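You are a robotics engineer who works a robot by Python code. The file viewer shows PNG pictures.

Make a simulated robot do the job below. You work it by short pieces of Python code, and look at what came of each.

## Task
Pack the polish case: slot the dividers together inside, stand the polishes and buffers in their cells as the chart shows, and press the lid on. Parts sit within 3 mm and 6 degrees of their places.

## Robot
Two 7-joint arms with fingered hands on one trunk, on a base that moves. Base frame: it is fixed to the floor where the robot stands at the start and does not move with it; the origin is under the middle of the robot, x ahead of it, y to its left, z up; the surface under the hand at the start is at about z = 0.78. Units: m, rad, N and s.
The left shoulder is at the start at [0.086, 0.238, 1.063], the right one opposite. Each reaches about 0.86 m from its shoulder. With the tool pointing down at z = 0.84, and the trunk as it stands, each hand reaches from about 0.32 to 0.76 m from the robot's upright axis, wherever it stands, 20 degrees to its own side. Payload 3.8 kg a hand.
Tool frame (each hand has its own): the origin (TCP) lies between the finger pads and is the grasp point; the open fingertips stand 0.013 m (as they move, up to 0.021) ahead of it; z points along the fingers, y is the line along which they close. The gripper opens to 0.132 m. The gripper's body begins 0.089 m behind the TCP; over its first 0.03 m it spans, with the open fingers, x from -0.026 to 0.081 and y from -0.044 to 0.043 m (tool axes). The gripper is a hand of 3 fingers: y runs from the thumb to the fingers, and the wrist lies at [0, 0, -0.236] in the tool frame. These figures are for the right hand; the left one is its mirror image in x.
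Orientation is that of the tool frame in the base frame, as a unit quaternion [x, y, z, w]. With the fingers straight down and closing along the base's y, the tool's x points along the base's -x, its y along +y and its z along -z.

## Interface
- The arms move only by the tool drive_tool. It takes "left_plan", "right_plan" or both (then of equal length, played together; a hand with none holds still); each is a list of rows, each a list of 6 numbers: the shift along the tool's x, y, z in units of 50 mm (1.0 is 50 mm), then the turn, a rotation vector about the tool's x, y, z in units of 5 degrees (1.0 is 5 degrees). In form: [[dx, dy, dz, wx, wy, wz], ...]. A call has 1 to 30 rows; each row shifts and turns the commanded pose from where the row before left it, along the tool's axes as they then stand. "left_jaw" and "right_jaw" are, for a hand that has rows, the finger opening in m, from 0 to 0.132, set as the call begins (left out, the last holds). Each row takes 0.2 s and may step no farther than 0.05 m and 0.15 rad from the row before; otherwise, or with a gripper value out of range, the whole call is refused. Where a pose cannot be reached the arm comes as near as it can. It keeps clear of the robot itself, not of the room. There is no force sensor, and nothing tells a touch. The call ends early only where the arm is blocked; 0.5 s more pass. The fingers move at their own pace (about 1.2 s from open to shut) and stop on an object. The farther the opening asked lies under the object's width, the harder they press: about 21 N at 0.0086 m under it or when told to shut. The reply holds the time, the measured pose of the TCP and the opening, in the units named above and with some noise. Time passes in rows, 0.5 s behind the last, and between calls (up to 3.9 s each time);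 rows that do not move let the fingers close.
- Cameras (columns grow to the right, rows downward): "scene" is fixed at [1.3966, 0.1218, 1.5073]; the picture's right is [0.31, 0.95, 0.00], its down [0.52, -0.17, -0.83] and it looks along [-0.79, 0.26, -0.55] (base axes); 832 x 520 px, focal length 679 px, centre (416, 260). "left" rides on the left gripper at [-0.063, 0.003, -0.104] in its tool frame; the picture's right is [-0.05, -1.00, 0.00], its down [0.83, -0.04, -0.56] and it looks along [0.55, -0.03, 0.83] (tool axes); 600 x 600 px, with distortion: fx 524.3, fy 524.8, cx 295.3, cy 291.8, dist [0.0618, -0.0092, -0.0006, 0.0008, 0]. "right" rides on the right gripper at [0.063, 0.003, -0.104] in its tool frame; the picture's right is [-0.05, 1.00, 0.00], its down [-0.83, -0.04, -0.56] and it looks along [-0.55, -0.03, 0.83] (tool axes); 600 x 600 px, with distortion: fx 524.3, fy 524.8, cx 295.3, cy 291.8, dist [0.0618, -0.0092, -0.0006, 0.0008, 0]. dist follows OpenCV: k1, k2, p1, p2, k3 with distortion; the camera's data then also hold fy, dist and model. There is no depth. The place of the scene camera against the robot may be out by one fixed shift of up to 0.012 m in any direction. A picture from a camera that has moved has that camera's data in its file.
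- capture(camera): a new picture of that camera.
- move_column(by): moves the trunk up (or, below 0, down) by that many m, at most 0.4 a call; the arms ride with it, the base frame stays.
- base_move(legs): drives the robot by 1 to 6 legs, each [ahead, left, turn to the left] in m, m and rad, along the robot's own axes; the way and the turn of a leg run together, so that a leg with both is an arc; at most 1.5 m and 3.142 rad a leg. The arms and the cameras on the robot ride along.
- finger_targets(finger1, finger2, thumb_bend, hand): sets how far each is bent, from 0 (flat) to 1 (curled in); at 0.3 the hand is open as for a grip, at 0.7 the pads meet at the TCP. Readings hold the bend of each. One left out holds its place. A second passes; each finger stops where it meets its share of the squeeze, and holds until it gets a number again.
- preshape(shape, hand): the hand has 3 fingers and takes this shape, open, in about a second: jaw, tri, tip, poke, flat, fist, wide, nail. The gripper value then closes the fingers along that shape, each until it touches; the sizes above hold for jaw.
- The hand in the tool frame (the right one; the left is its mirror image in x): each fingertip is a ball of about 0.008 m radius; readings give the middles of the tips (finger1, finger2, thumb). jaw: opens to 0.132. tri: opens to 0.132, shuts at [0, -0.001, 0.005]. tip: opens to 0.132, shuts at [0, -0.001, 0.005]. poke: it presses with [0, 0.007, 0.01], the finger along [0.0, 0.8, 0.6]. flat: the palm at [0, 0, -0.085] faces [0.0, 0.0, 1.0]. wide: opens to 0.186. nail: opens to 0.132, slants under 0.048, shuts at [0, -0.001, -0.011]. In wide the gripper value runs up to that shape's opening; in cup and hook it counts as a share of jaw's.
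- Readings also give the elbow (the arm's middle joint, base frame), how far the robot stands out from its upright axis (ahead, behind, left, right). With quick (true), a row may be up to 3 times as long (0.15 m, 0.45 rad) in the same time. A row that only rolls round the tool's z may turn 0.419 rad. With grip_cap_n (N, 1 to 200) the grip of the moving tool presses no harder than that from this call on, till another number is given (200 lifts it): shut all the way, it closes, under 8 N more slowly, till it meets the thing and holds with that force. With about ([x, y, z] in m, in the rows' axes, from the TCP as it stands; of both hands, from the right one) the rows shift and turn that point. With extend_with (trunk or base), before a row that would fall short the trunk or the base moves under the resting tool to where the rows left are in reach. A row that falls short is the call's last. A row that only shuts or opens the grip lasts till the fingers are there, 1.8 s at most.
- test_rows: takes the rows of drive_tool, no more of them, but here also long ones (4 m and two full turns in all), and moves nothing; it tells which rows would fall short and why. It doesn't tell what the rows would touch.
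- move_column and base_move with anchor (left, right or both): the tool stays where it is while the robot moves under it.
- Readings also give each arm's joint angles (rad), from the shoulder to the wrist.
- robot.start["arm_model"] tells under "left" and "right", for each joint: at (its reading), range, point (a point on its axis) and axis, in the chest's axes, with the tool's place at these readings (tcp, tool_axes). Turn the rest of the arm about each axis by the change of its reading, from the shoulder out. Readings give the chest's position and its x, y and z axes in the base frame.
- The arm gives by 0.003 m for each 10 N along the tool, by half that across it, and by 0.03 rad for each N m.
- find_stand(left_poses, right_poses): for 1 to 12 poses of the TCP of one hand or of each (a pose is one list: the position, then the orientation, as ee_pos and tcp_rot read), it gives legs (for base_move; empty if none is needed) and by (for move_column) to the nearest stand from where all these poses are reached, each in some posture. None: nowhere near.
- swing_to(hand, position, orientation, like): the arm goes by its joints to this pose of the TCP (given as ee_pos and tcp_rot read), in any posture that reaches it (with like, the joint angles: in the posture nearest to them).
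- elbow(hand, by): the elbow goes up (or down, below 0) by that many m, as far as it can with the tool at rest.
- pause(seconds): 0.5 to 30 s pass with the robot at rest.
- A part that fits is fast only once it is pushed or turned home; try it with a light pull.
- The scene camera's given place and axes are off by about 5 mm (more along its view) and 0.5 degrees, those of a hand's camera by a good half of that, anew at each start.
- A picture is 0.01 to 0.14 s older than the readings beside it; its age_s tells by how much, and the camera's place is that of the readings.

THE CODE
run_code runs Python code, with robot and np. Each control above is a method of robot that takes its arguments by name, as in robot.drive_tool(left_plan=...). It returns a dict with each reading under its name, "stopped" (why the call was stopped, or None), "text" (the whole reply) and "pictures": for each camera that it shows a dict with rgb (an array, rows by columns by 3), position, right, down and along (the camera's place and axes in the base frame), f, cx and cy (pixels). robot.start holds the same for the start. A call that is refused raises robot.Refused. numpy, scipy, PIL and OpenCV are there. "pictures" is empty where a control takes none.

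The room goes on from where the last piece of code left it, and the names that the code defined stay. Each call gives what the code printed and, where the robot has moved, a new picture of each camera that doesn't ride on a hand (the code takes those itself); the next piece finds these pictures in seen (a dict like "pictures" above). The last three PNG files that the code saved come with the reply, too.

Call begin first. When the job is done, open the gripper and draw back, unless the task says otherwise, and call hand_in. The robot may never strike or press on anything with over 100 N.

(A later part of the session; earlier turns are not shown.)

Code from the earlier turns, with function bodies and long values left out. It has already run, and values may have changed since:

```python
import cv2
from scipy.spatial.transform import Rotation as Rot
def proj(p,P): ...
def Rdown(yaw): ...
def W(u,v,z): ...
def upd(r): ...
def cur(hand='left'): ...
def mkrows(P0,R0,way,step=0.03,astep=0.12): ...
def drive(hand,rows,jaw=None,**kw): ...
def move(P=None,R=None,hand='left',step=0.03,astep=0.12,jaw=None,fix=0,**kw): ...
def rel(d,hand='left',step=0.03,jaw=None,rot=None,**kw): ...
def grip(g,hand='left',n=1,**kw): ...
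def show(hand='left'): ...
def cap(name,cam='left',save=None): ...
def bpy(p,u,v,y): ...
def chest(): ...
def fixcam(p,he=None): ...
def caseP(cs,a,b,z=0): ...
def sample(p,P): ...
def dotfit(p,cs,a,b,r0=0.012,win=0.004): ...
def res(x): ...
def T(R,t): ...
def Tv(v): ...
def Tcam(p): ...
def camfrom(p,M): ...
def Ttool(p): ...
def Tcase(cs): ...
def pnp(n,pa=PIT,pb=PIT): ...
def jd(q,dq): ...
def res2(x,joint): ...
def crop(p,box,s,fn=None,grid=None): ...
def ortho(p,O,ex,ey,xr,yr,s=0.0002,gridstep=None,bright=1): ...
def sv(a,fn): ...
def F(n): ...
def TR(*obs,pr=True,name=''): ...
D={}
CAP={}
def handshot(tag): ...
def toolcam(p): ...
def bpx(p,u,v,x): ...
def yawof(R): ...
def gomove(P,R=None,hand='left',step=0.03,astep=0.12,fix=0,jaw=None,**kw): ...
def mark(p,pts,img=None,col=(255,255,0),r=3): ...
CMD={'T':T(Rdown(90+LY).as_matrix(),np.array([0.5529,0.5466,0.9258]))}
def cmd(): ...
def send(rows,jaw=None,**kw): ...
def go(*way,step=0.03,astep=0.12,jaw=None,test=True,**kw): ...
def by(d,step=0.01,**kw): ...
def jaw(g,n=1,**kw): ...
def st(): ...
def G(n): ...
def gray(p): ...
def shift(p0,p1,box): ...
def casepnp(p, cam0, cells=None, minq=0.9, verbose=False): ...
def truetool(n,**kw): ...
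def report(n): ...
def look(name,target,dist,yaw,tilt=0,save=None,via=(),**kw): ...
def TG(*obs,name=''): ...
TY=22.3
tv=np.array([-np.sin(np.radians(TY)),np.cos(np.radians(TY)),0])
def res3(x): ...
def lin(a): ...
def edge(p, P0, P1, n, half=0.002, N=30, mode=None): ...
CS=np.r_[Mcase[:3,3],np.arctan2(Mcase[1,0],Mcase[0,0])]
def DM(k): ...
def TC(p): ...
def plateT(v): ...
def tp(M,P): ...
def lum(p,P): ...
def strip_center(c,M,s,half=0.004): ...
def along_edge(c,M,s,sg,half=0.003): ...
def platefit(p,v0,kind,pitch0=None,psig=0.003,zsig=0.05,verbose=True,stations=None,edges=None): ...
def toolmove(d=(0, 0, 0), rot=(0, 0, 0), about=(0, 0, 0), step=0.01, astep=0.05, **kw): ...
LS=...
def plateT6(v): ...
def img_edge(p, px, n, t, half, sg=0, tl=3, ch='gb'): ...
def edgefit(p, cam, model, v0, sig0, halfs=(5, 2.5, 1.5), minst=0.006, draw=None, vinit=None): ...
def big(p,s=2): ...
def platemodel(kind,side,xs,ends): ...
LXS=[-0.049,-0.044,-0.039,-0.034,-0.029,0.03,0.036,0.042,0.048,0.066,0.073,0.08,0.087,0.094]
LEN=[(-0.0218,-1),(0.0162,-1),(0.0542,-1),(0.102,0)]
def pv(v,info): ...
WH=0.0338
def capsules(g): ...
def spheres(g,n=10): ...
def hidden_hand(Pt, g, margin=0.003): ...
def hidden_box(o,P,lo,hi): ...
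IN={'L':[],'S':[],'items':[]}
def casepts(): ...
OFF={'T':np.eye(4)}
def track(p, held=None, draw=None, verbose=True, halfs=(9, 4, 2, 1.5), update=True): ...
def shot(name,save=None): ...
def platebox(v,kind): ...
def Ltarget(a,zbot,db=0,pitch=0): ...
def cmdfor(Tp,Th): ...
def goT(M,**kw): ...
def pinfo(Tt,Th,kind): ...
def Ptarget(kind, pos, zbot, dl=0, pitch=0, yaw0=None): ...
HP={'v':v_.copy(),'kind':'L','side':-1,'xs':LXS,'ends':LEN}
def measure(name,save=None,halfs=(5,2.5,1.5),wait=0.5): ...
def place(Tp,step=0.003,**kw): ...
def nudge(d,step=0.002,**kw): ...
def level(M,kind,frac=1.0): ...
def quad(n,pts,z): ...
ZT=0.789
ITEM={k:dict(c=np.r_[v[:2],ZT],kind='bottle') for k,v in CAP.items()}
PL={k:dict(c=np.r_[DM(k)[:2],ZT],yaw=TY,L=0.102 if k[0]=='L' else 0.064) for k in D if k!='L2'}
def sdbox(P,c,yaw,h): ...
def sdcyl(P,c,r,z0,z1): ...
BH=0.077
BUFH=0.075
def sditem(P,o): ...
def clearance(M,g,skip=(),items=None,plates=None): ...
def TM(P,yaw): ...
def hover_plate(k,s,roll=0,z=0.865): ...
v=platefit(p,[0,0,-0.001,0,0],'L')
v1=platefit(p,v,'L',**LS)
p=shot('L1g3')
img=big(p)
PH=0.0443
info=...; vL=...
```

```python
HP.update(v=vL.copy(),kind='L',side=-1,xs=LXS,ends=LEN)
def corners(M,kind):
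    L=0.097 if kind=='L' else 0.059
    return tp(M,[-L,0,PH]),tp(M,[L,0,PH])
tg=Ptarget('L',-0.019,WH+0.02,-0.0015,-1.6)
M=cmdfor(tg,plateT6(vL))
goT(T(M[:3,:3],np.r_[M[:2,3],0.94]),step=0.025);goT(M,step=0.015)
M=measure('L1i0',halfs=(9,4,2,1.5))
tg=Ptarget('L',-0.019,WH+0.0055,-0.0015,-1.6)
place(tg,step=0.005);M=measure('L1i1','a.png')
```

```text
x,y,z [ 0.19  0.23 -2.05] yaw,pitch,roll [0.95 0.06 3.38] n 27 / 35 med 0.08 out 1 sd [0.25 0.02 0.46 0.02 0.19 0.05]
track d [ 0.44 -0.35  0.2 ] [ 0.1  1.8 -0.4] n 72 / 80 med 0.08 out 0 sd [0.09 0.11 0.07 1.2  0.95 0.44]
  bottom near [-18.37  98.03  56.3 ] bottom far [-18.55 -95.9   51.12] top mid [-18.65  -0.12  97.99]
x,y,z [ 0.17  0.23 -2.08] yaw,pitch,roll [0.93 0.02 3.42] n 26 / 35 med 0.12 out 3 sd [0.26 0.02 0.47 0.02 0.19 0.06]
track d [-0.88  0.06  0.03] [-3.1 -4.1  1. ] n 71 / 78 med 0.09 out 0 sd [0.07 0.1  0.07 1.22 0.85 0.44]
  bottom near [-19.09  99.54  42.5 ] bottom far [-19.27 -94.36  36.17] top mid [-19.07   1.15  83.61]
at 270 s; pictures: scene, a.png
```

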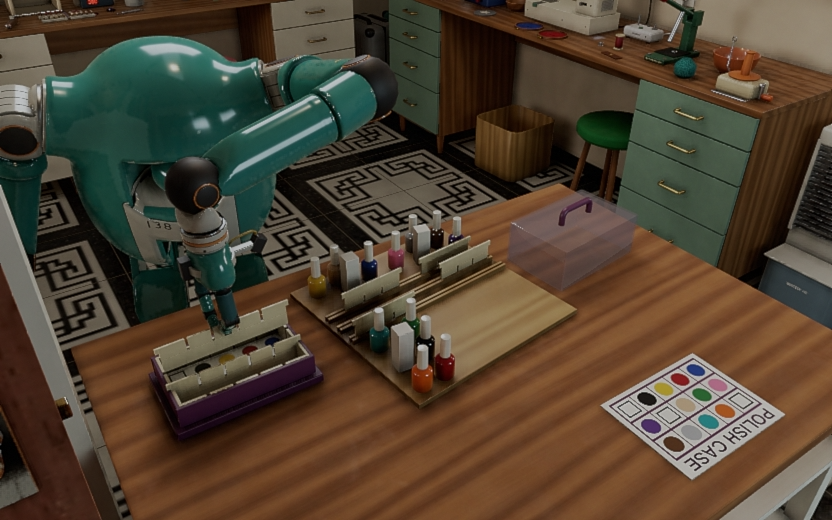

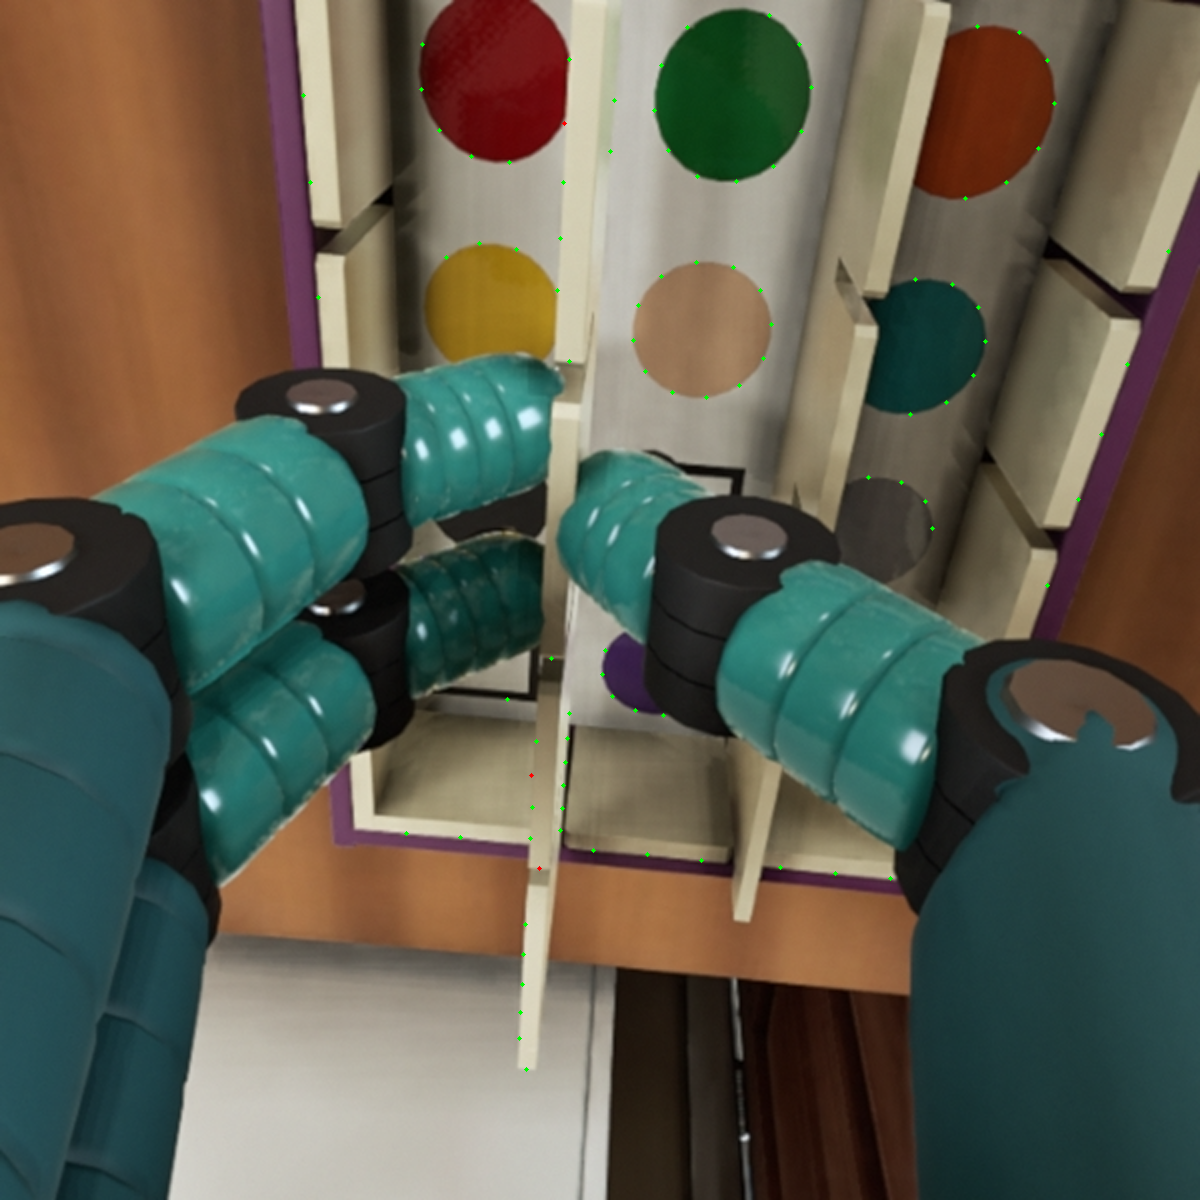

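```python
n_,f_=corners(M,'L')
nudge([-0.019-f_[0],-0.0008,-(f_[2]-WH+0.003)]);M=measure('L1i2')
n_,f_=corners(M,'L')
assert f_[2]<WH-0.002 and abs(f_[0]+0.019)<0.001
nudge([np.clip(-0.019-n_[0],-.0005,.0005),-0.0972-f_[1],0]);M=measure('L1i3')
n_,f_=corners(M,'L')
if abs(n_[0]+0.019)<0.0008 and n_[1]<0.0972:
    level(M,'L',0.9);M=measure('L1i4','a.png')
```

```text
x,y,z [ 0.08  0.23 -2.26] yaw,pitch,roll [ 0.94 -0.06  3.46] n 27 / 35 med 0.14 out 2 sd [0.25 0.02 0.46 0.02 0.19 0.06]
track d [0.41 0.01 0.03] [-0.1 -0.1  0.1] n 72 / 80 med 0.08 out 0 sd [0.06 0.09 0.07 1.22 0.84 0.42]
  bottom near [-18.75  98.5   37.4 ] bottom far [-18.99 -95.38  30.79] top mid [-18.79   0.05  78.37]
x,y,z [ 0.64  0.14 -1.09] yaw,pitch,roll [ 1.05 -0.43  3.47] n 27 / 35 med 0.13 out 2 sd [0.26 0.02 0.48 0.02 0.2  0.06]
track d [ 0.07 -0.02 -0.04] [-0.6 -0.8  0.2] n 67 / 75 med 0.09 out 0 sd [0.06 0.09 0.07 1.23 0.85 0.44]
  bottom near [-18.72  96.39  36.94] bottom far [-19.46 -97.44  28.94] top mid [-18.99  -2.35  77.2 ]
x,y,z [ 0.19  0.09 -2.07] yaw,pitch,roll [ 0.9  -0.41  3.17] n 24 / 35 med 0.12 out 1 sd [0.26 0.02 0.47 0.02 0.19 0.06]
track d [-0.23 -0.56 -0.45] [0.1 1.8 0.2] n 66 / 71 med 0.08 out 0 sd [0.06 0.08 0.07 1.16 0.78 0.42]
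  bottom near [-18.52  97.16  30.94] bottom far [-18.76 -96.84  30.53] top mid [-18.3    0.06  75.03]
at 274 s; pictures: scene, a.png
```

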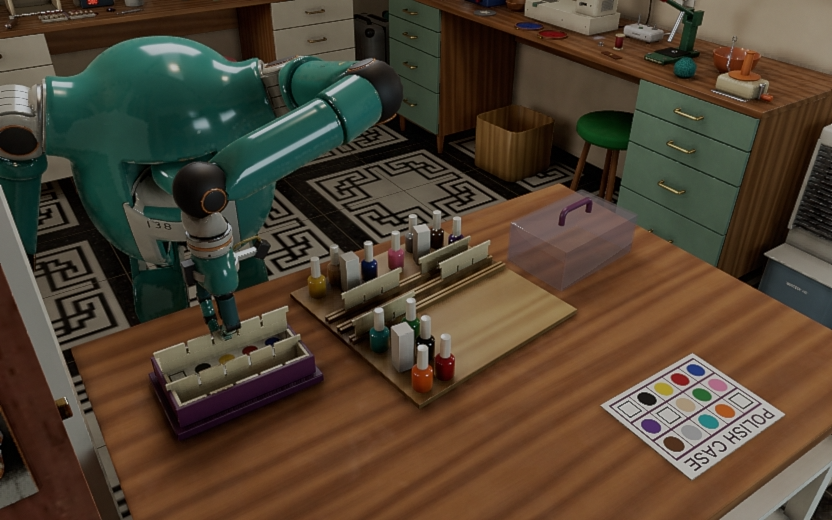

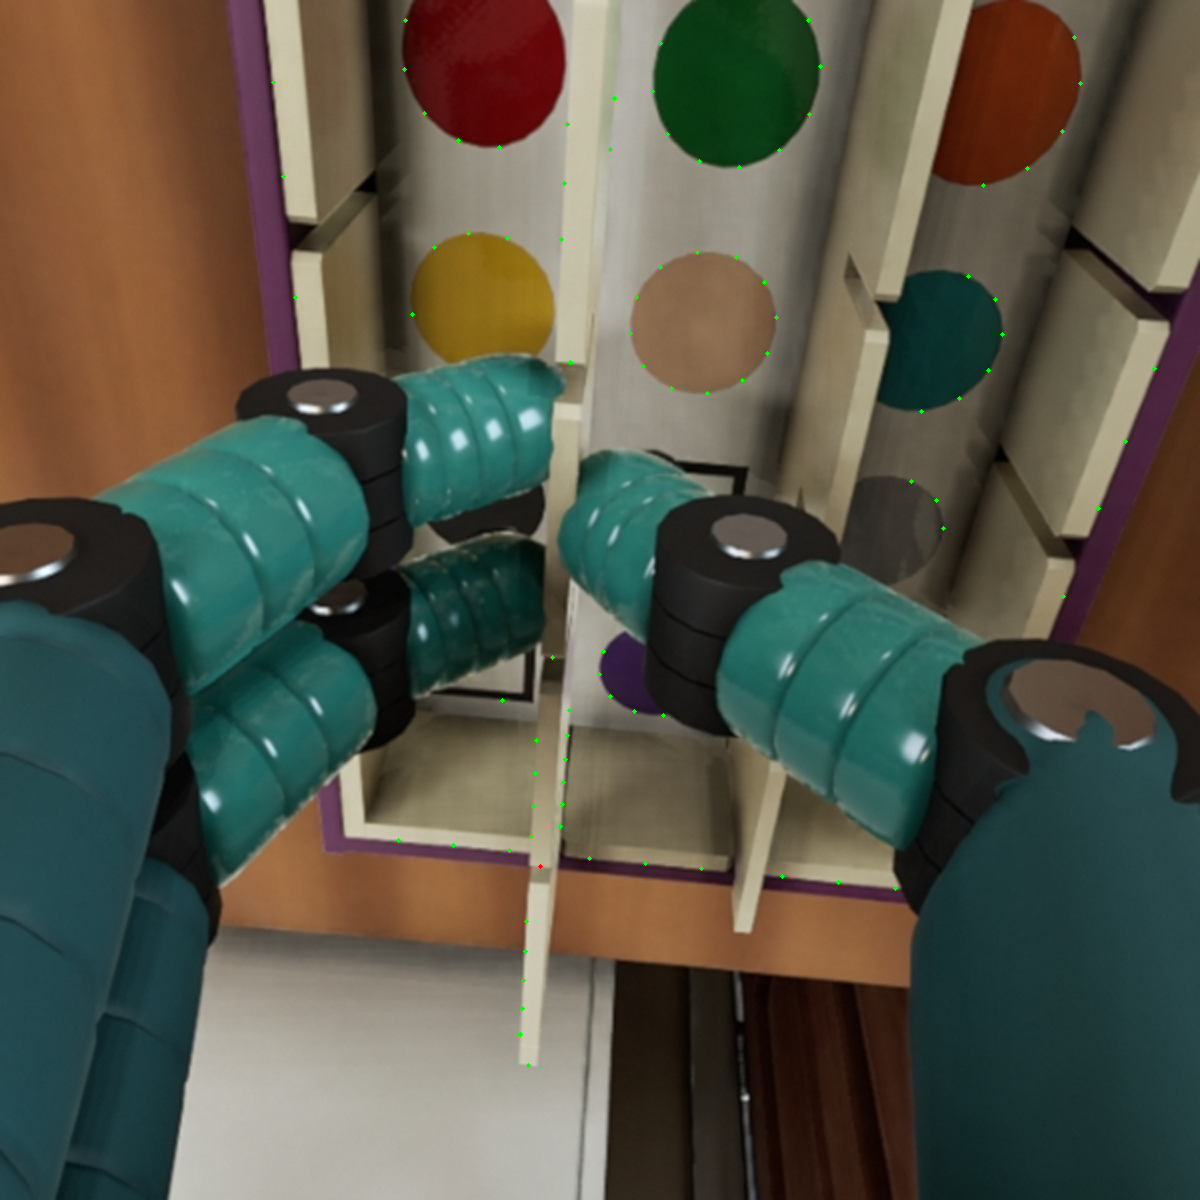

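```python
ok=True
for k in range(7):
    zb=tp(M,[0,0,PH])[2];v0=HP['v'].copy()
    if zb<0.002: break
    c=tp(M,[0,0,PH/2])
    nudge([np.clip(-0.019-c[0],-.0004,.0004),np.clip(-c[1],-.0004,.0004),-min(0.004 if k==0 else 0.007,zb-0.0005)]);M=measure('L1j%d'%k)
    if abs(HP['v'][2]-v0[2])>0.0015 or abs(HP['v'][4]-v0[4])>0.015: print('slip');ok=False;break
if ok and tp(M,[0,0,PH])[2]<0.002:
    nudge([0,0,-0.0015]);M=measure('L1k0')
    jaw(0.012,n=2);M=measure('L1k1')
    IN['L'].append(-0.019)
    by([0,0,0.04],step=0.02)
upd(robot.pause(seconds=0.5));p=shot('L1k2','a.png');st()
```

```text
x,y,z [ 0.15  0.1  -2.15] yaw,pitch,roll [ 0.9 -0.5  3.3] n 26 / 35 med 0.12 out 2 sd [0.26 0.02 0.46 0.02 0.19 0.06]
track d [-0.02 -0.32 -0.29] [ 0.3 -0.4 -0.1] n 68 / 74 med 0.08 out 0 sd [0.05 0.08 0.07 1.17 0.75 0.39]
  bottom near [-18.49  97.21  27.48] bottom far [-18.71 -96.79  26.69] top mid [-18.38   0.03  71.38]
x,y,z [ 0.05  0.11 -2.35] yaw,pitch,roll [ 0.98 -0.49  3.38] n 26 / 35 med 0.10 out 1 sd [0.25 0.02 0.45 0.02 0.19 0.05]
track d [-0.17 -0.25  0.34] [-0.4 -0.2  0.3] n 68 / 76 med 0.09 out 0 sd [0.04 0.07 0.07 1.21 0.72 0.39]
  bottom near [-18.44  97.38  20.3 ] bottom far [-19.01 -96.61  19.54] top mid [-18.55   0.21  64.22]
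x,y,z [ 0.07  0.13 -2.17] yaw,pitch,roll [ 0.92 -0.52  3.65] n 23 / 35 med 0.10 out 1 sd [0.25 0.02 0.46 0.02 0.19 0.07]
track d [-0.16  0.33  0.52] [ 1.3  0.8 -0.2] n 73 / 78 med 0.07 out 0 sd [0.03 0.06 0.06 1.1  0.63 0.34]
  bottom near [-19.07  97.25  12.61] bottom far [-19.37 -96.75  11.87] top mid [-19.31   0.08  56.54]
x,y,z [-0.03  0.12 -2.2 ] yaw,pitch,roll [ 0.91 -0.43  2.61] n 25 / 35 med 0.10 out 1 sd [0.25 0.02 0.45 0.02 0.19 0.06]
track d [-0.01  0.44 -0.8 ] [-0.4 -1.4 -0.8] n 68 / 75 med 0.09 out 0 sd [0.03 0.05 0.06 1.06 0.6  0.33]
  bottom near [-20.09  97.22   6.46] bottom far [-20.22 -96.78   5.75] top mid [-19.42   0.05  50.4 ]
x,y,z [ 0.09  0.15 -2.08] yaw,pitch,roll [ 0.98 -0.45  2.94] n 25 / 35 med 0.09 out 3 sd [0.26 0.02 0.47 0.02 0.2  0.07]
track d [-0.14 -0.42  0.26] [-0.7  0.9  0.5] n 70 / 74 med 0.10 out 0 sd [0.03 0.05 0.05 1.04 0.58 0.31]
  bottom near [-18.94  97.1    0.38] bottom far [-19.37 -96.89  -0.19] top mid [-18.64  -0.03  44.4 ]
x,y,z [ 0.17  0.14 -2.18] yaw,pitch,roll [ 1.  -0.5  3. ] n 24 / 35 med 0.09 out 1 sd [0.26 0.02 0.47 0.02 0.19 0.07]
track d [-0.01  0.1  -1.34] [ 0.4  1.1 -0.1] n 70 / 75 med 0.11 out 0 sd [0.03 0.05 0.05 1.03 0.58 0.31]
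  bottom near [-18.85  97.04   0.31] bottom far [-19.34 -96.96  -0.23] top mid [-18.65  -0.08  44.34]
x,y,z [ 0.7   0.45 -2.31] yaw,pitch,roll [ 0.96 -0.51  2.42] n 21 / 35 med 0.07 out 2 sd [0.76 0.03 1.85 0.02 0.28 0.11]
track d [ 0.03 -0.14  1.78] [-0.  -0.8  0.2] n 74 / 79 med 0.11 out 0 sd [0.02 0.04 0.05 0.91 0.52 0.3 ]
  bottom near [-19.6   96.52  -1.22] bottom far [-20.02 -97.48  -1.95] top mid [-18.9   -0.65  42.71]
cmd [0.5583 0.0896 0.8761] yaw 106.55 read-cmd mm [0.6 0.5 1.2] mrad [4. 3. 3.] gap 0.0135 q [2.253, 0.84, -1.63, 1.602, -1.218, 1.372, 1.466] t 285.3
at 285 s; pictures: scene, a.png
```

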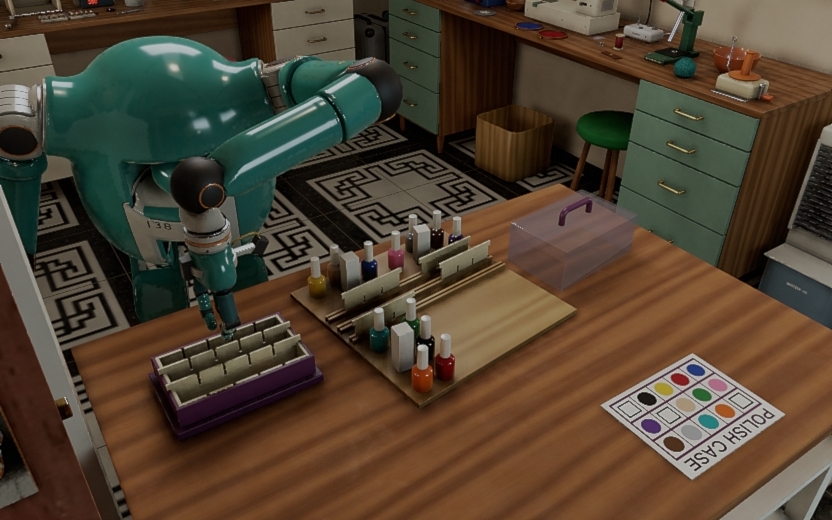

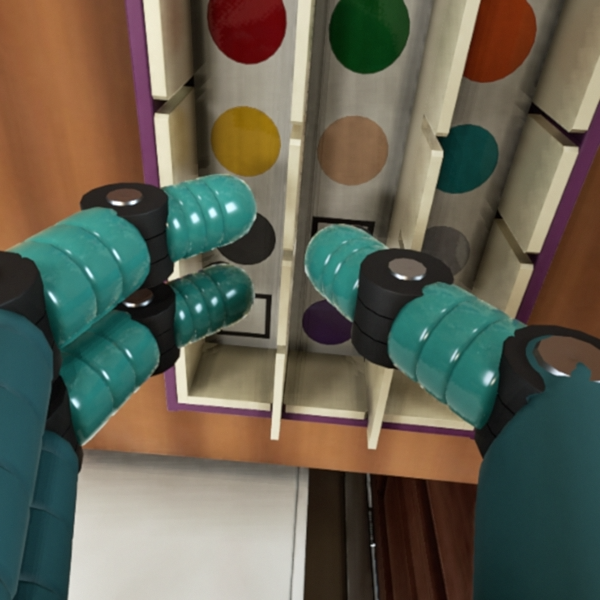

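```python
def Sgrasp(k,yaw,xoff,roll,ztop=0.8335,depth=-0.001):
    # tool pose such that the plate's top middle is at tool x=xoff (toward the far end), rolled by 'roll' in the hand
    Mp=TM(np.r_[PL[k]['c'][:2],ztop],yaw)
    return Mp@np.linalg.inv(plateT6([xoff,0,depth,0,0,np.radians(roll)]))
for k,skip in (('S3',['S3']),('S4',['S4','S3']),('S1',['S1','S3','S4']),('S2',['S2','S3','S4'])):
    for yaw in (90+TY,TY-90):
        best=[]
        for xo in (0.015,0.018,0.021,0.024):
            for roll in (-6,0,3,6,9):
                c_=clearance(Sgrasp(k,yaw,xo,roll),0.010,skip)[0];best.append((xo,roll,float(c_[0]),c_[1]))
        print(k,round(yaw),[b for b in best if b[2]>2.5])
```

```text
S3 112 [(0.015, 6, 4.3, 'S2'), (0.015, 9, 5.4, 'S2'), (0.018, 6, 4.3, 'S2'), (0.018, 9, 5.4, 'S2'), (0.021, 6, 4.1, 'purple'), (0.021, 9, 5.4, 'S2'), (0.024, 6, 4.0, 'purple'), (0.024, 9, 5.4, 'S2')]
S3 -68 [(0.015, -6, 6.9, 'S2'), (0.015, 0, 4.9, 'S2'), (0.015, 3, 3.8, 'S2'), (0.015, 6, 2.6, 'S2'), (0.018, -6, 6.9, 'S2'), (0.018, 0, 4.9, 'S2'), (0.018, 3, 3.8, 'S2'), (0.018, 6, 2.6, 'S2'), (0.021, -6, 6.9, 'S2'), (0.021, 0, 4.9, 'S2'), (0.021, 3, 3.8, 'S2'), (0.021, 6, 2.6, 'S2'), (0.024, -6, 6.9, 'S2'), (0.024, 0, 4.9, 'S2'), (0.024, 3, 3.8, 'S2'), (0.024, 6, 2.6, 'S2')]
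S4 112 []
S4 -68 []
S1 112 [(0.024, 6, 2.6, 'buf1'), (0.024, 9, 3.1, 'buf1')]
S1 -68 []
S2 112 [(0.015, 9, 2.7, 'buf2')]
S2 -68 []
at 285 s; pictures: none, as the robot has not moved
```

```python
def platemodel(kind,side,xs,ends):
    def model(v):
        M=plateT6(v);R=M[:3,:3];ex,ey,ez=R.T;E=[]
        for s in xs:
            for sy in (1,-1):
                if sy==side: continue
                E.append((tp(M,[s,sy*0.0015,0]),ex,sy*ey,0,0.25))
        if side:
            for s in (np.arange(-0.093,0.094,0.006) if kind=='L' else HP['bs']):
                P=tp(M,[s,side*0.0015,PH])
                E.append((P,ex,side*ey,0,0.3 if (kind=='S' or not -0.03<P[0]<0.06) else 0))
        for s,sg in ends: E.append((tp(M,[s,0,0]),ey,ex,sg,0.3,2))
        return E
    return model
def Sx(xo):
    xs=[s for s in np.arange(-0.061,0.062,0.005) if -0.051<s+xo<-0.026 or s+xo>0.028]
    bs=[s for s in np.arange(-0.056,0.057,0.003) if (-0.047<s+xo<-0.02 or s+xo>0.052) and abs(abs(s)-0.019)>0.005]
    return xs,bs
SEN=[(-0.064,0),(0.064,0)]
def Shover(k,yaw,xo,roll,name):
    Mg=Sgrasp(k,yaw,xo,roll)
    P0=cmd()[0];up=T(np.eye(3),[0,0,0.035])@Mg
    go(np.r_[P0[:2],max(P0[2],0.93)],(np.r_[up[:2,3],0.93],Rot.from_matrix(up[:3,:3])),jaw=0.010)
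    goT(up,step=0.02);upd(robot.pause(seconds=0.5))
    p=shot(name)
    Mp=np.linalg.inv(p['cmd'])@TM(np.r_[PL[k]['c'][:2],0.8335],yaw)
    return p,np.r_[Mp[:3,3],0,0,np.radians(roll)]
p,v0=Shover('S3',90+TY,0.016,6,'S3h');print(v0)
HP['bs']=[];xs,_=Sx(0.016)
img=big(p)
for P in proj(TC(p),tp(plateT6(v0),[[-0.064,0,0],[0.064,0,0],[0,0,0],[-0.059,0,PH],[0.059,0,PH]])): cv2.circle(img,(int(P[0]*2+.5),int(P[1]*2+.5)),3,(255,0,255),1)
sv(img,'a.png');st()
```

```text
[ 0.016  -0.0037  0.0338  0.      0.      0.1047]
cmd [0.4086 0.5451 0.8675] yaw 112.30 read-cmd mm [0.5 0.4 1.8] mrad [1. 4. 3.] gap 0.0096 q [2.098, 2.091, -1.759, 1.909, -1.304, 1.482, 0.602] t 291.0
at 291 s; pictures: scene, a.png
```

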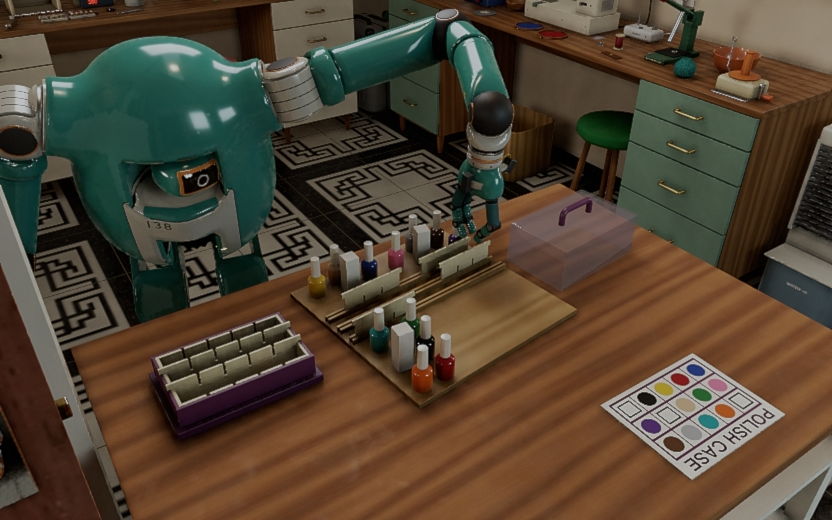

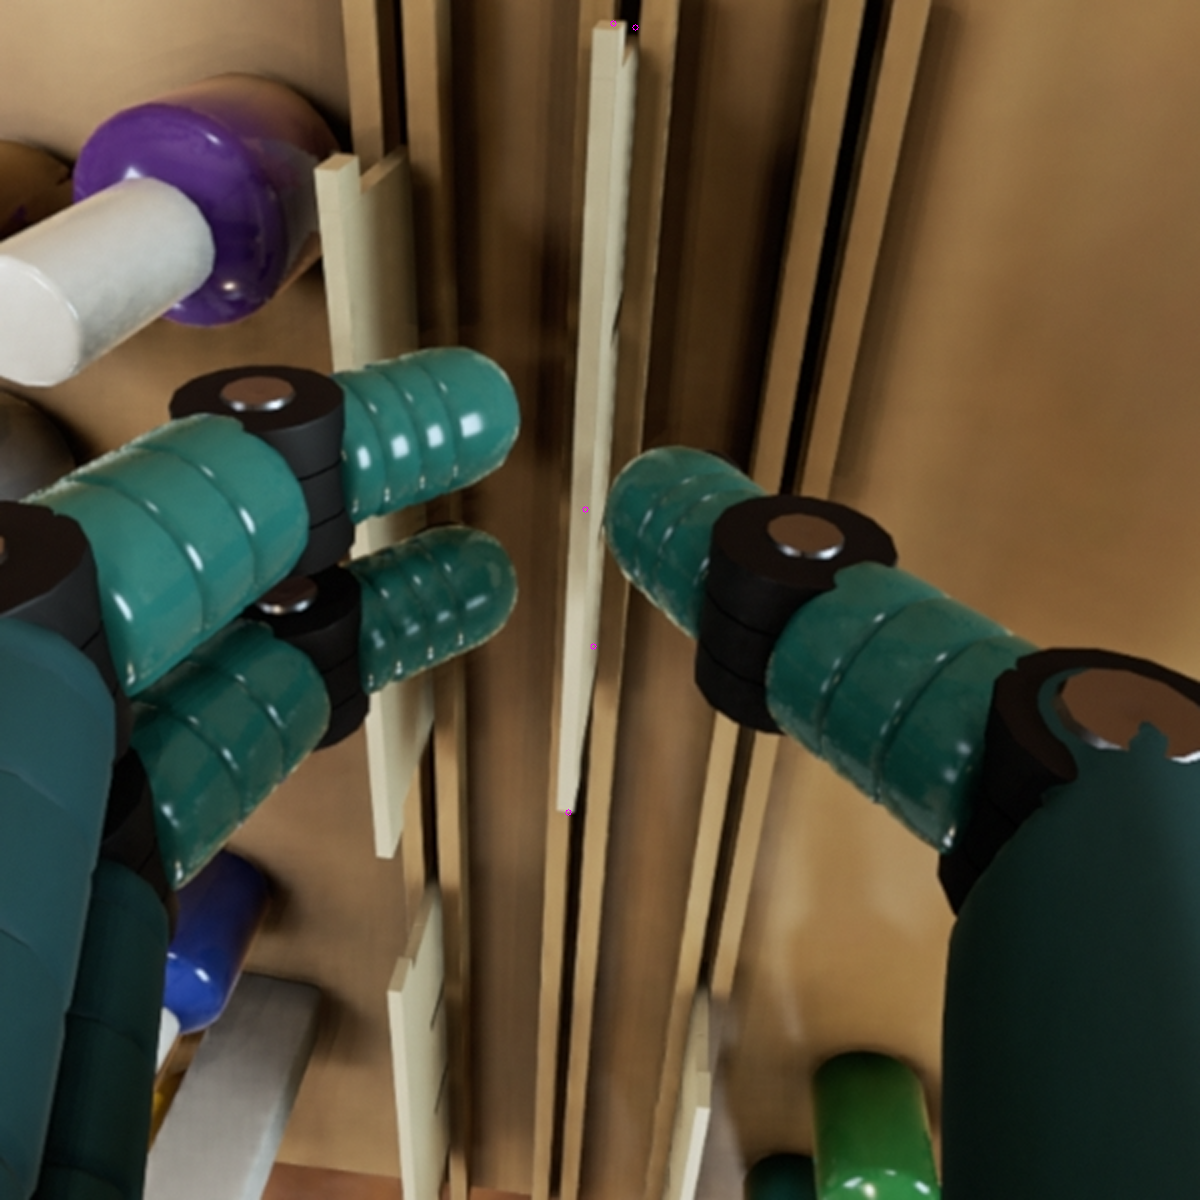

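```python
EAR=0.0100
def smodel(xs,bs,side=-1,near=True,rails=False):
    def model(v):
        M=plateT6(v);ex,ey,ez=M[:3,:3].T;E=[]
        for s in xs: E.append((tp(M,[s,-side*0.0015,0]),ex,-side*ey,0,0.25))
        for s in bs: E.append((tp(M,[s,side*0.0015,PH]),ex,side*ey,0,0.3))
        if near:
            for y in (-0.0005,0.0005): E.append((tp(M,[-0.064,y,EAR]),ey,ex,0,0.3,2))
        for y in (-0.0003,0.0003): E.append((tp(M,[0.064,y,0]),ey,ex,0,0.3,1))
        return E
    return model
def sfit(p,v0,held,draw=None,halfs=(6,2.5,1.5),sig=None,near=True,vinit=None):
    xs,bs=Sx(v0[0])
    if not held: bs=[]
    sig=sig or ([0.003,0.003,0.003,0.02,0.002,1e-4] if not held else [0.002,0.002,0.0003,0.02,0.02,0.03])
    v,info=edgefit(p,TC(p),smodel(xs,bs,near=near),v0,sig,halfs=halfs,minst=0.002,draw=draw,vinit=vinit);pv(v,info)
    return v
def Sapproach(v,vt):
    # move the hand (translation and yaw only) so that the plate comes to vt
    M=CMD['T']@plateT6(v)@np.linalg.inv(plateT6(vt))
    return M
img=big(p);v=sfit(p,v0,False,img)
r6=np.radians(6)
vt=np.array([0.016,-np.sin(r6)*0.016,-0.001+np.cos(r6)*0.016,v[3],v[4],v[5]])
goT(Sapproach(v,vt),step=0.01,test=False);upd(robot.pause(seconds=0.5))
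p=shot('S3h2');img=big(p);v=sfit(p,vt,False,img);sv(img,'a.png')
```

```text
x,y,z [15.57 -2.9  33.79] yaw,pitch,roll [-0.02  0.    6.  ] n 17 / 18 med 0.03 out 0 sd [0.07 0.02 0.19 0.03 0.11 0.01]
x,y,z [16.8  -1.43 16.65] yaw,pitch,roll [-0.01 -0.    6.  ] n 18 / 18 med 0.05 out 0 sd [0.05 0.02 0.17 0.02 0.11 0.01]
at 292 s; pictures: scene, a.png
```

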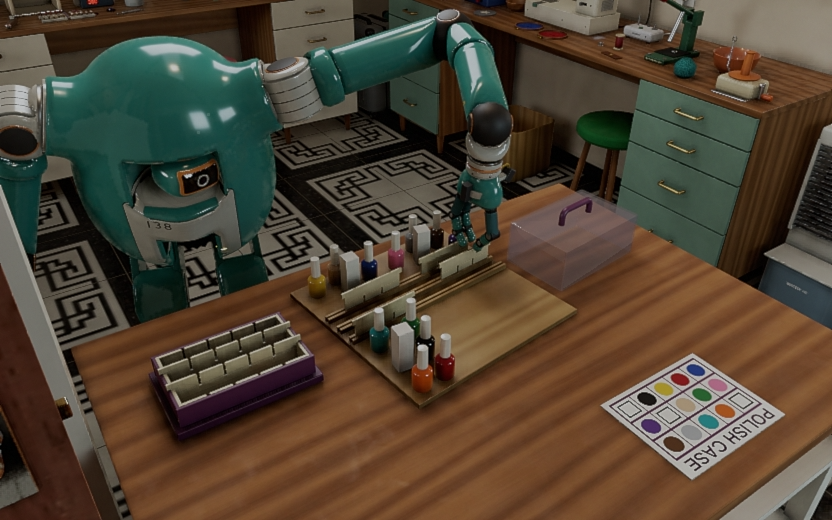

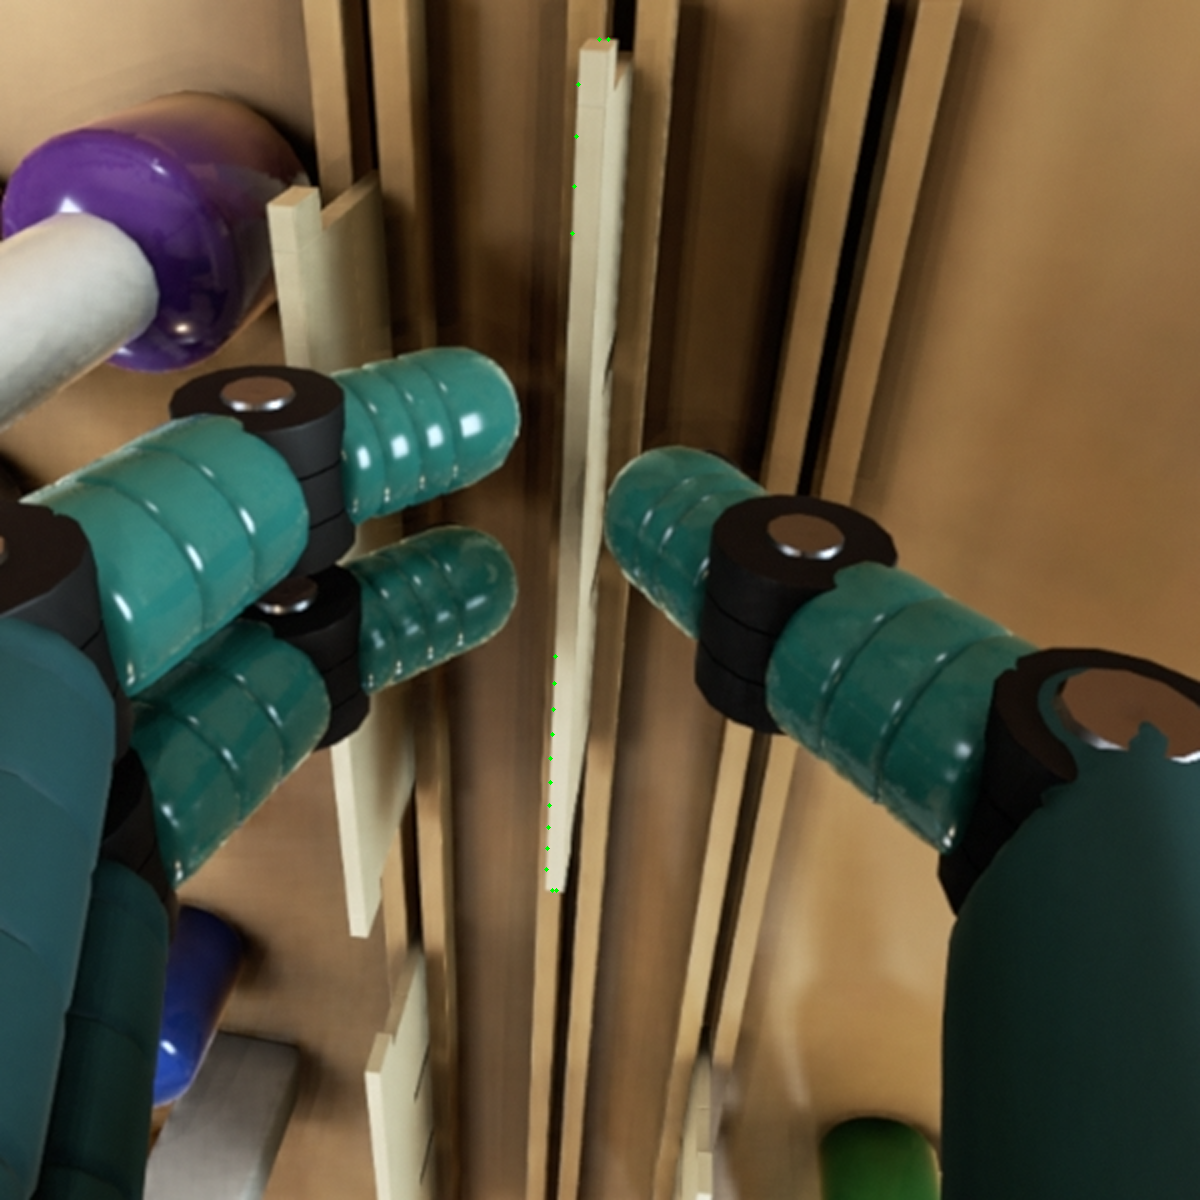

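```python
vt=np.array([0.016,0.0005,-0.001,v[3],v[4],v[5]])
goT(Sapproach(v,vt),step=0.005,test=False);upd(robot.pause(seconds=0.5))
p=shot('S3g0');v=sfit(p,vt,False)
assert abs(v[1]-0.0005)<0.0015 and abs(v[2]+0.001)<0.002
jaw(0.0,n=2);st()
p=shot('S3g1');v1=sfit(p,v,False,sig=[0.003,0.003,0.003,0.02,0.002,0.001])
by([0,0,0.015],step=0.005);by([0,0,0.09],step=0.02);del PL['S3']
upd(robot.pause(seconds=0.5))
p=shot('S3g3');img=big(p);v2=sfit(p,v1,True,img,vinit=np.r_[v1[:5],np.radians(4.5)])
sv(img[:,300:900],'a.png')
```

```text
x,y,z [15.97 -0.15 -1.27] yaw,pitch,roll [-0.01 -0.    6.  ] n 18 / 18 med 0.06 out 0 sd [0.04 0.02 0.16 0.02 0.11 0.01]
cmd [0.4081 0.5445 0.8308] yaw 112.30 read-cmd mm [0.4 0.5 1.6] mrad [1. 4. 3.] gap 0.0006 q [2.032, 2.066, -1.813, 1.922, -1.326, 1.36, 0.604] t 295.0
x,y,z [16.08  0.8  -1.92] yaw,pitch,roll [-0.04 -0.    6.  ] n 18 / 18 med 0.03 out 0 sd [0.04 0.02 0.16 0.02 0.11 0.06]
x,y,z [16.09  0.79 -1.93] yaw,pitch,roll [-0.04 -0.16  6.49] n 32 / 32 med 0.04 out 0 sd [0.05 0.02 0.27 0.02 0.23 0.05]
at 298 s; pictures: scene, a.png
```

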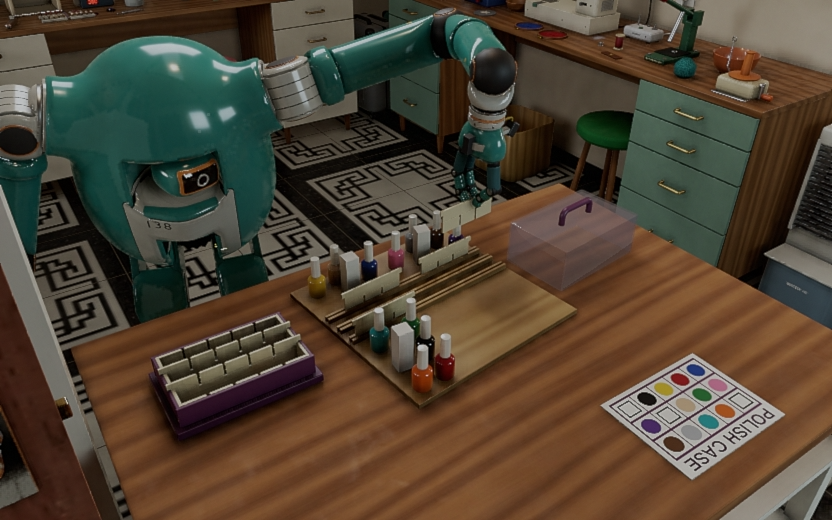

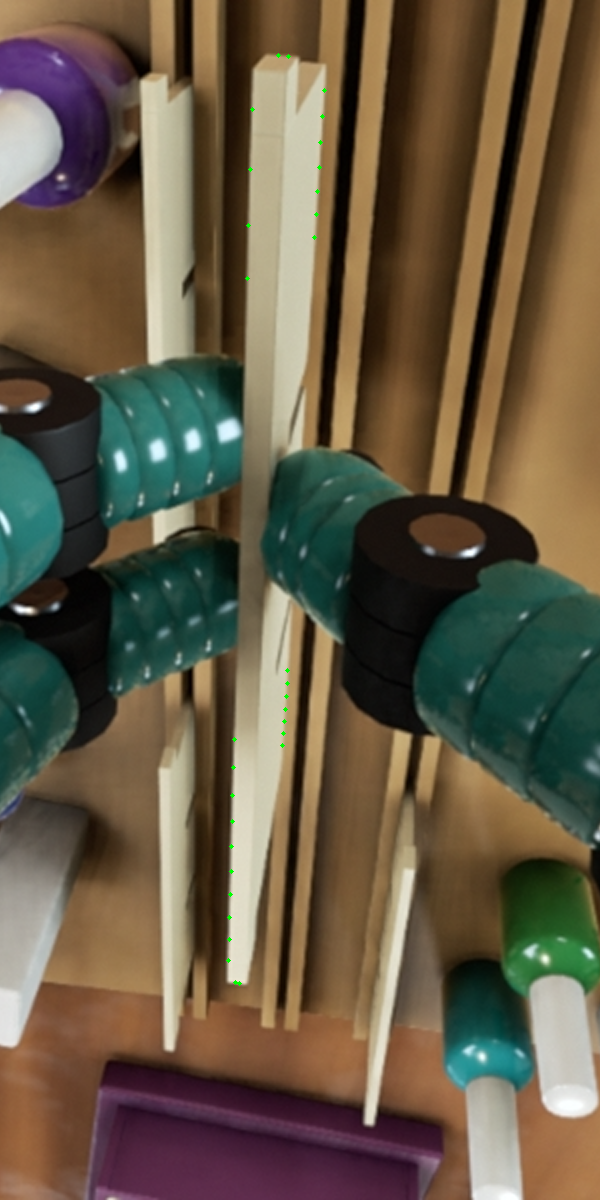

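```python
SY=0
def smodel(xs,bs,side=-1,near=True,rails=False):
    def model(v):
        M=plateT6(v);ex,ey,ez=M[:3,:3].T;E=[]
        for s in xs: E.append((tp(M,[s,-side*0.0015,0]),ex,-side*ey,0,0.25))
        for s in bs: E.append((tp(M,[s,side*0.0015,PH]),ex,side*ey,0,0.3))
        if near:
            for y in (-0.0005,0.0005): E.append((tp(M,[-0.064,y,EAR]),ey,ex,0,0.3,2))
            if bs: E.append((tp(M,[-0.059,side*0.0002,PH]),ey,ex,0,0.3 if abs(v[5])>0.085 else 0,2))
        for y in (-0.0003,0.0003): E.append((tp(M,[0.064,y,0]),ey,ex,0,0.3,1))
        return E
    return model
v2=sfit(p,v2,True,halfs=(2.5,1.5),sig=[0.002,0.002,0.002,0.02,0.02,0.03])
HP.update(v=v2.copy(),kind='S',z0=v2[2])
def measureS(name,save=None,halfs=(5,2.5,1.5),wait=0.5):
    if wait: upd(robot.pause(seconds=wait))
    p=shot(name);img=big(p)
    v0=HP['v'].copy()
    v=sfit(p,v0,True,img,halfs=(4,2,1.5),sig=[0.002,0.002,0.0004,0.02,0.01,0.02],near=HP.get('near',True))
    HP['v']=v
    Tt=track(p,[(plateT6(v),[-0.066,-0.004,-0.001],[0.066,0.004,PH+0.001])],draw=img,halfs=halfs)
    M=pinfo(Tt,plateT6(v),'S')
    if save: sv(img,save)
    return M
def carryS(b):
    tg=Ptarget('S',b,PH+0.018,-0.0015,-2.0)
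    M=cmdfor(tg,plateT6(HP['v']))
    P0=cmd()[0]
    go((W(0.60,0.15,0.94),Rdown(60)*Rot.from_euler('x',-HP['v'][5])),(np.r_[M[:2,3],0.94],Rot.from_matrix(M[:3,:3])),step=0.025,astep=0.08);goT(M,step=0.015)
carryS(-0.057)
M=measureS('S3i0','a.png',halfs=(9,4,2,1.5));st()
```

```text
x,y,z [16.12  0.79 -1.71] yaw,pitch,roll [-0.04  0.02  6.51] n 33 / 33 med 0.04 out 0 sd [0.04 0.02 0.16 0.02 0.12 0.04]
x,y,z [15.99  0.73 -1.84] yaw,pitch,roll [-0.04 -0.09  6.45] n 33 / 33 med 0.04 out 0 sd [0.04 0.02 0.15 0.02 0.11 0.04]
track d [ 0.06 -0.3  -1.46] [ 7.1  0.7 -4. ] n 63 / 72 med 0.07 out 0 sd [0.08 0.13 0.11 1.18 0.93 0.46]
  bottom near [ 60.55 -57.65  66.01] bottom far [-57.37 -58.08  61.69] top mid [ -0.03 -57.59 108.12]
cmd [0.6073 0.0438 0.9013] yaw 15.90 read-cmd mm [ 1.8 -0.1  2.6] mrad [-3.  0.  6.] gap 0.0005 q [2.278, 0.576, -1.562, 1.23, -1.307, 1.576, -0.178] t 304.4
at 304 s; pictures: scene, a.png
```

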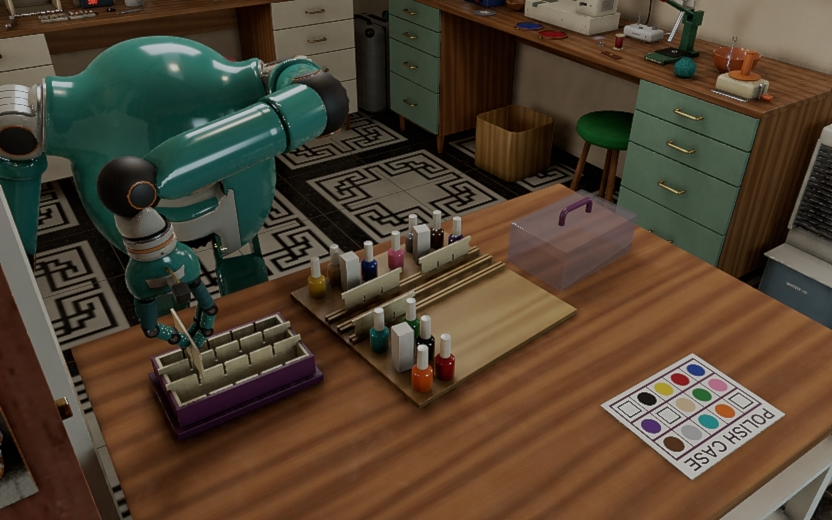

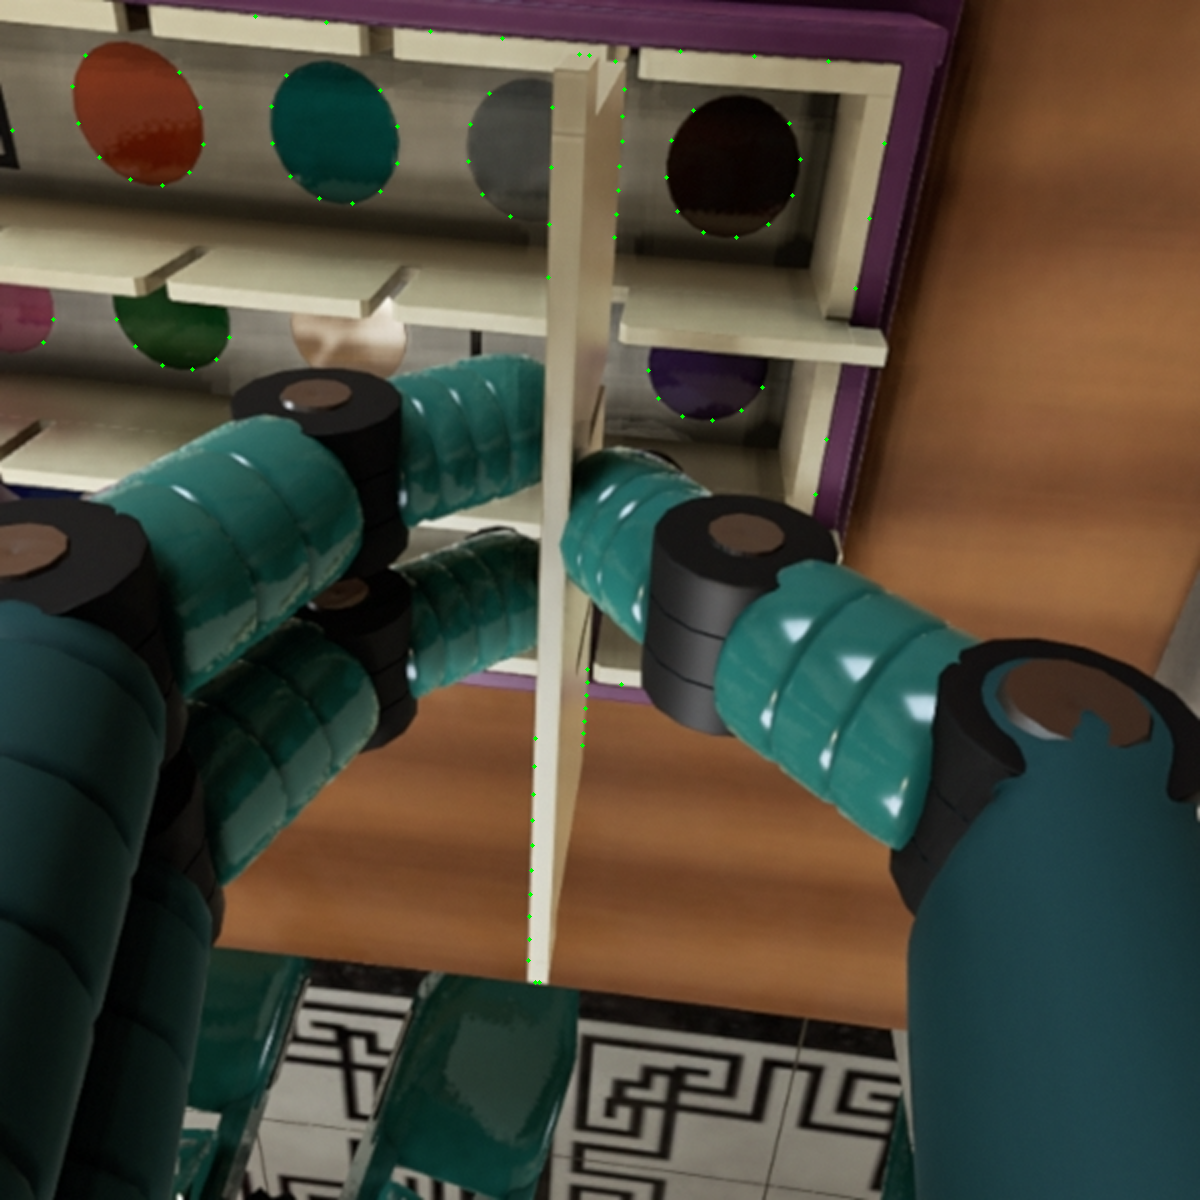

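```python
def Sdown(b,tag):
    place(Ptarget('S',b,PH+0.004,-0.0015,-2.0),step=0.005);M=measureS(tag+'a')
    for k in range(3):
        n_,f_=corners(M,'S');c=(n_+f_)/2
        if abs(n_[1]-f_[1])>0.0010:
            ang=np.degrees((n_[1]-f_[1])/0.118)
            Mt=np.linalg.inv(OFF['T'])@Tcase(CS)
            cw=tp(Mt,c);Rz=Rot.from_euler('z',-ang*0.8,degrees=True).as_matrix()
            goT(T(Rz,cw-Rz@cw+Mt[:3,:3]@[0,b-c[1],0])@CMD['T'],test=False);M=measureS(tag+'y%d'%k)
        elif abs(c[1]-b)>0.0006:
            nudge([0,b-c[1],0]);M=measureS(tag+'y%d'%k)
        else: break
    n_,f_=corners(M,'S');c=(n_+f_)/2
    assert abs(c[1]-b)<0.0009 and abs(n_[1]-f_[1])<0.0018
    nudge([-0.0575-f_[0],(b-c[1])*0.7,WH+0.0025-f_[2]],step=0.003);M=measureS(tag+'b','a.png')
    return M
M=Sdown(-0.057,'S3')
```

```text
x,y,z [15.99  0.73 -1.8 ] yaw,pitch,roll [-0.04 -0.09  6.41] n 33 / 33 med 0.05 out 0 sd [0.04 0.02 0.15 0.02 0.11 0.04]
track d [-0.69  0.28  0.67] [-5.1  0.1 -3.8] n 59 / 61 med 0.06 out 0 sd [0.06 0.09 0.08 0.96 0.84 0.44]
  bottom near [ 61.19 -56.22  49.72] bottom far [-56.74 -56.68  45.58] top mid [  0.67 -56.7   91.92]
x,y,z [15.97  0.72 -2.01] yaw,pitch,roll [-0.04 -0.26  6.38] n 32 / 33 med 0.06 out 0 sd [0.04 0.02 0.15 0.02 0.11 0.04]
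track d [ 0.73 -0.2   0.17] [ 0.1 -0.3 -0.3] n 52 / 54 med 0.06 out 0 sd [0.05 0.09 0.09 1.09 0.87 0.55]
  bottom near [ 59.87 -56.79  40.63] bottom far [-58.04 -57.24  36.09] top mid [ -0.79 -57.29  82.63]
at 308 s; pictures: scene, a.png
```

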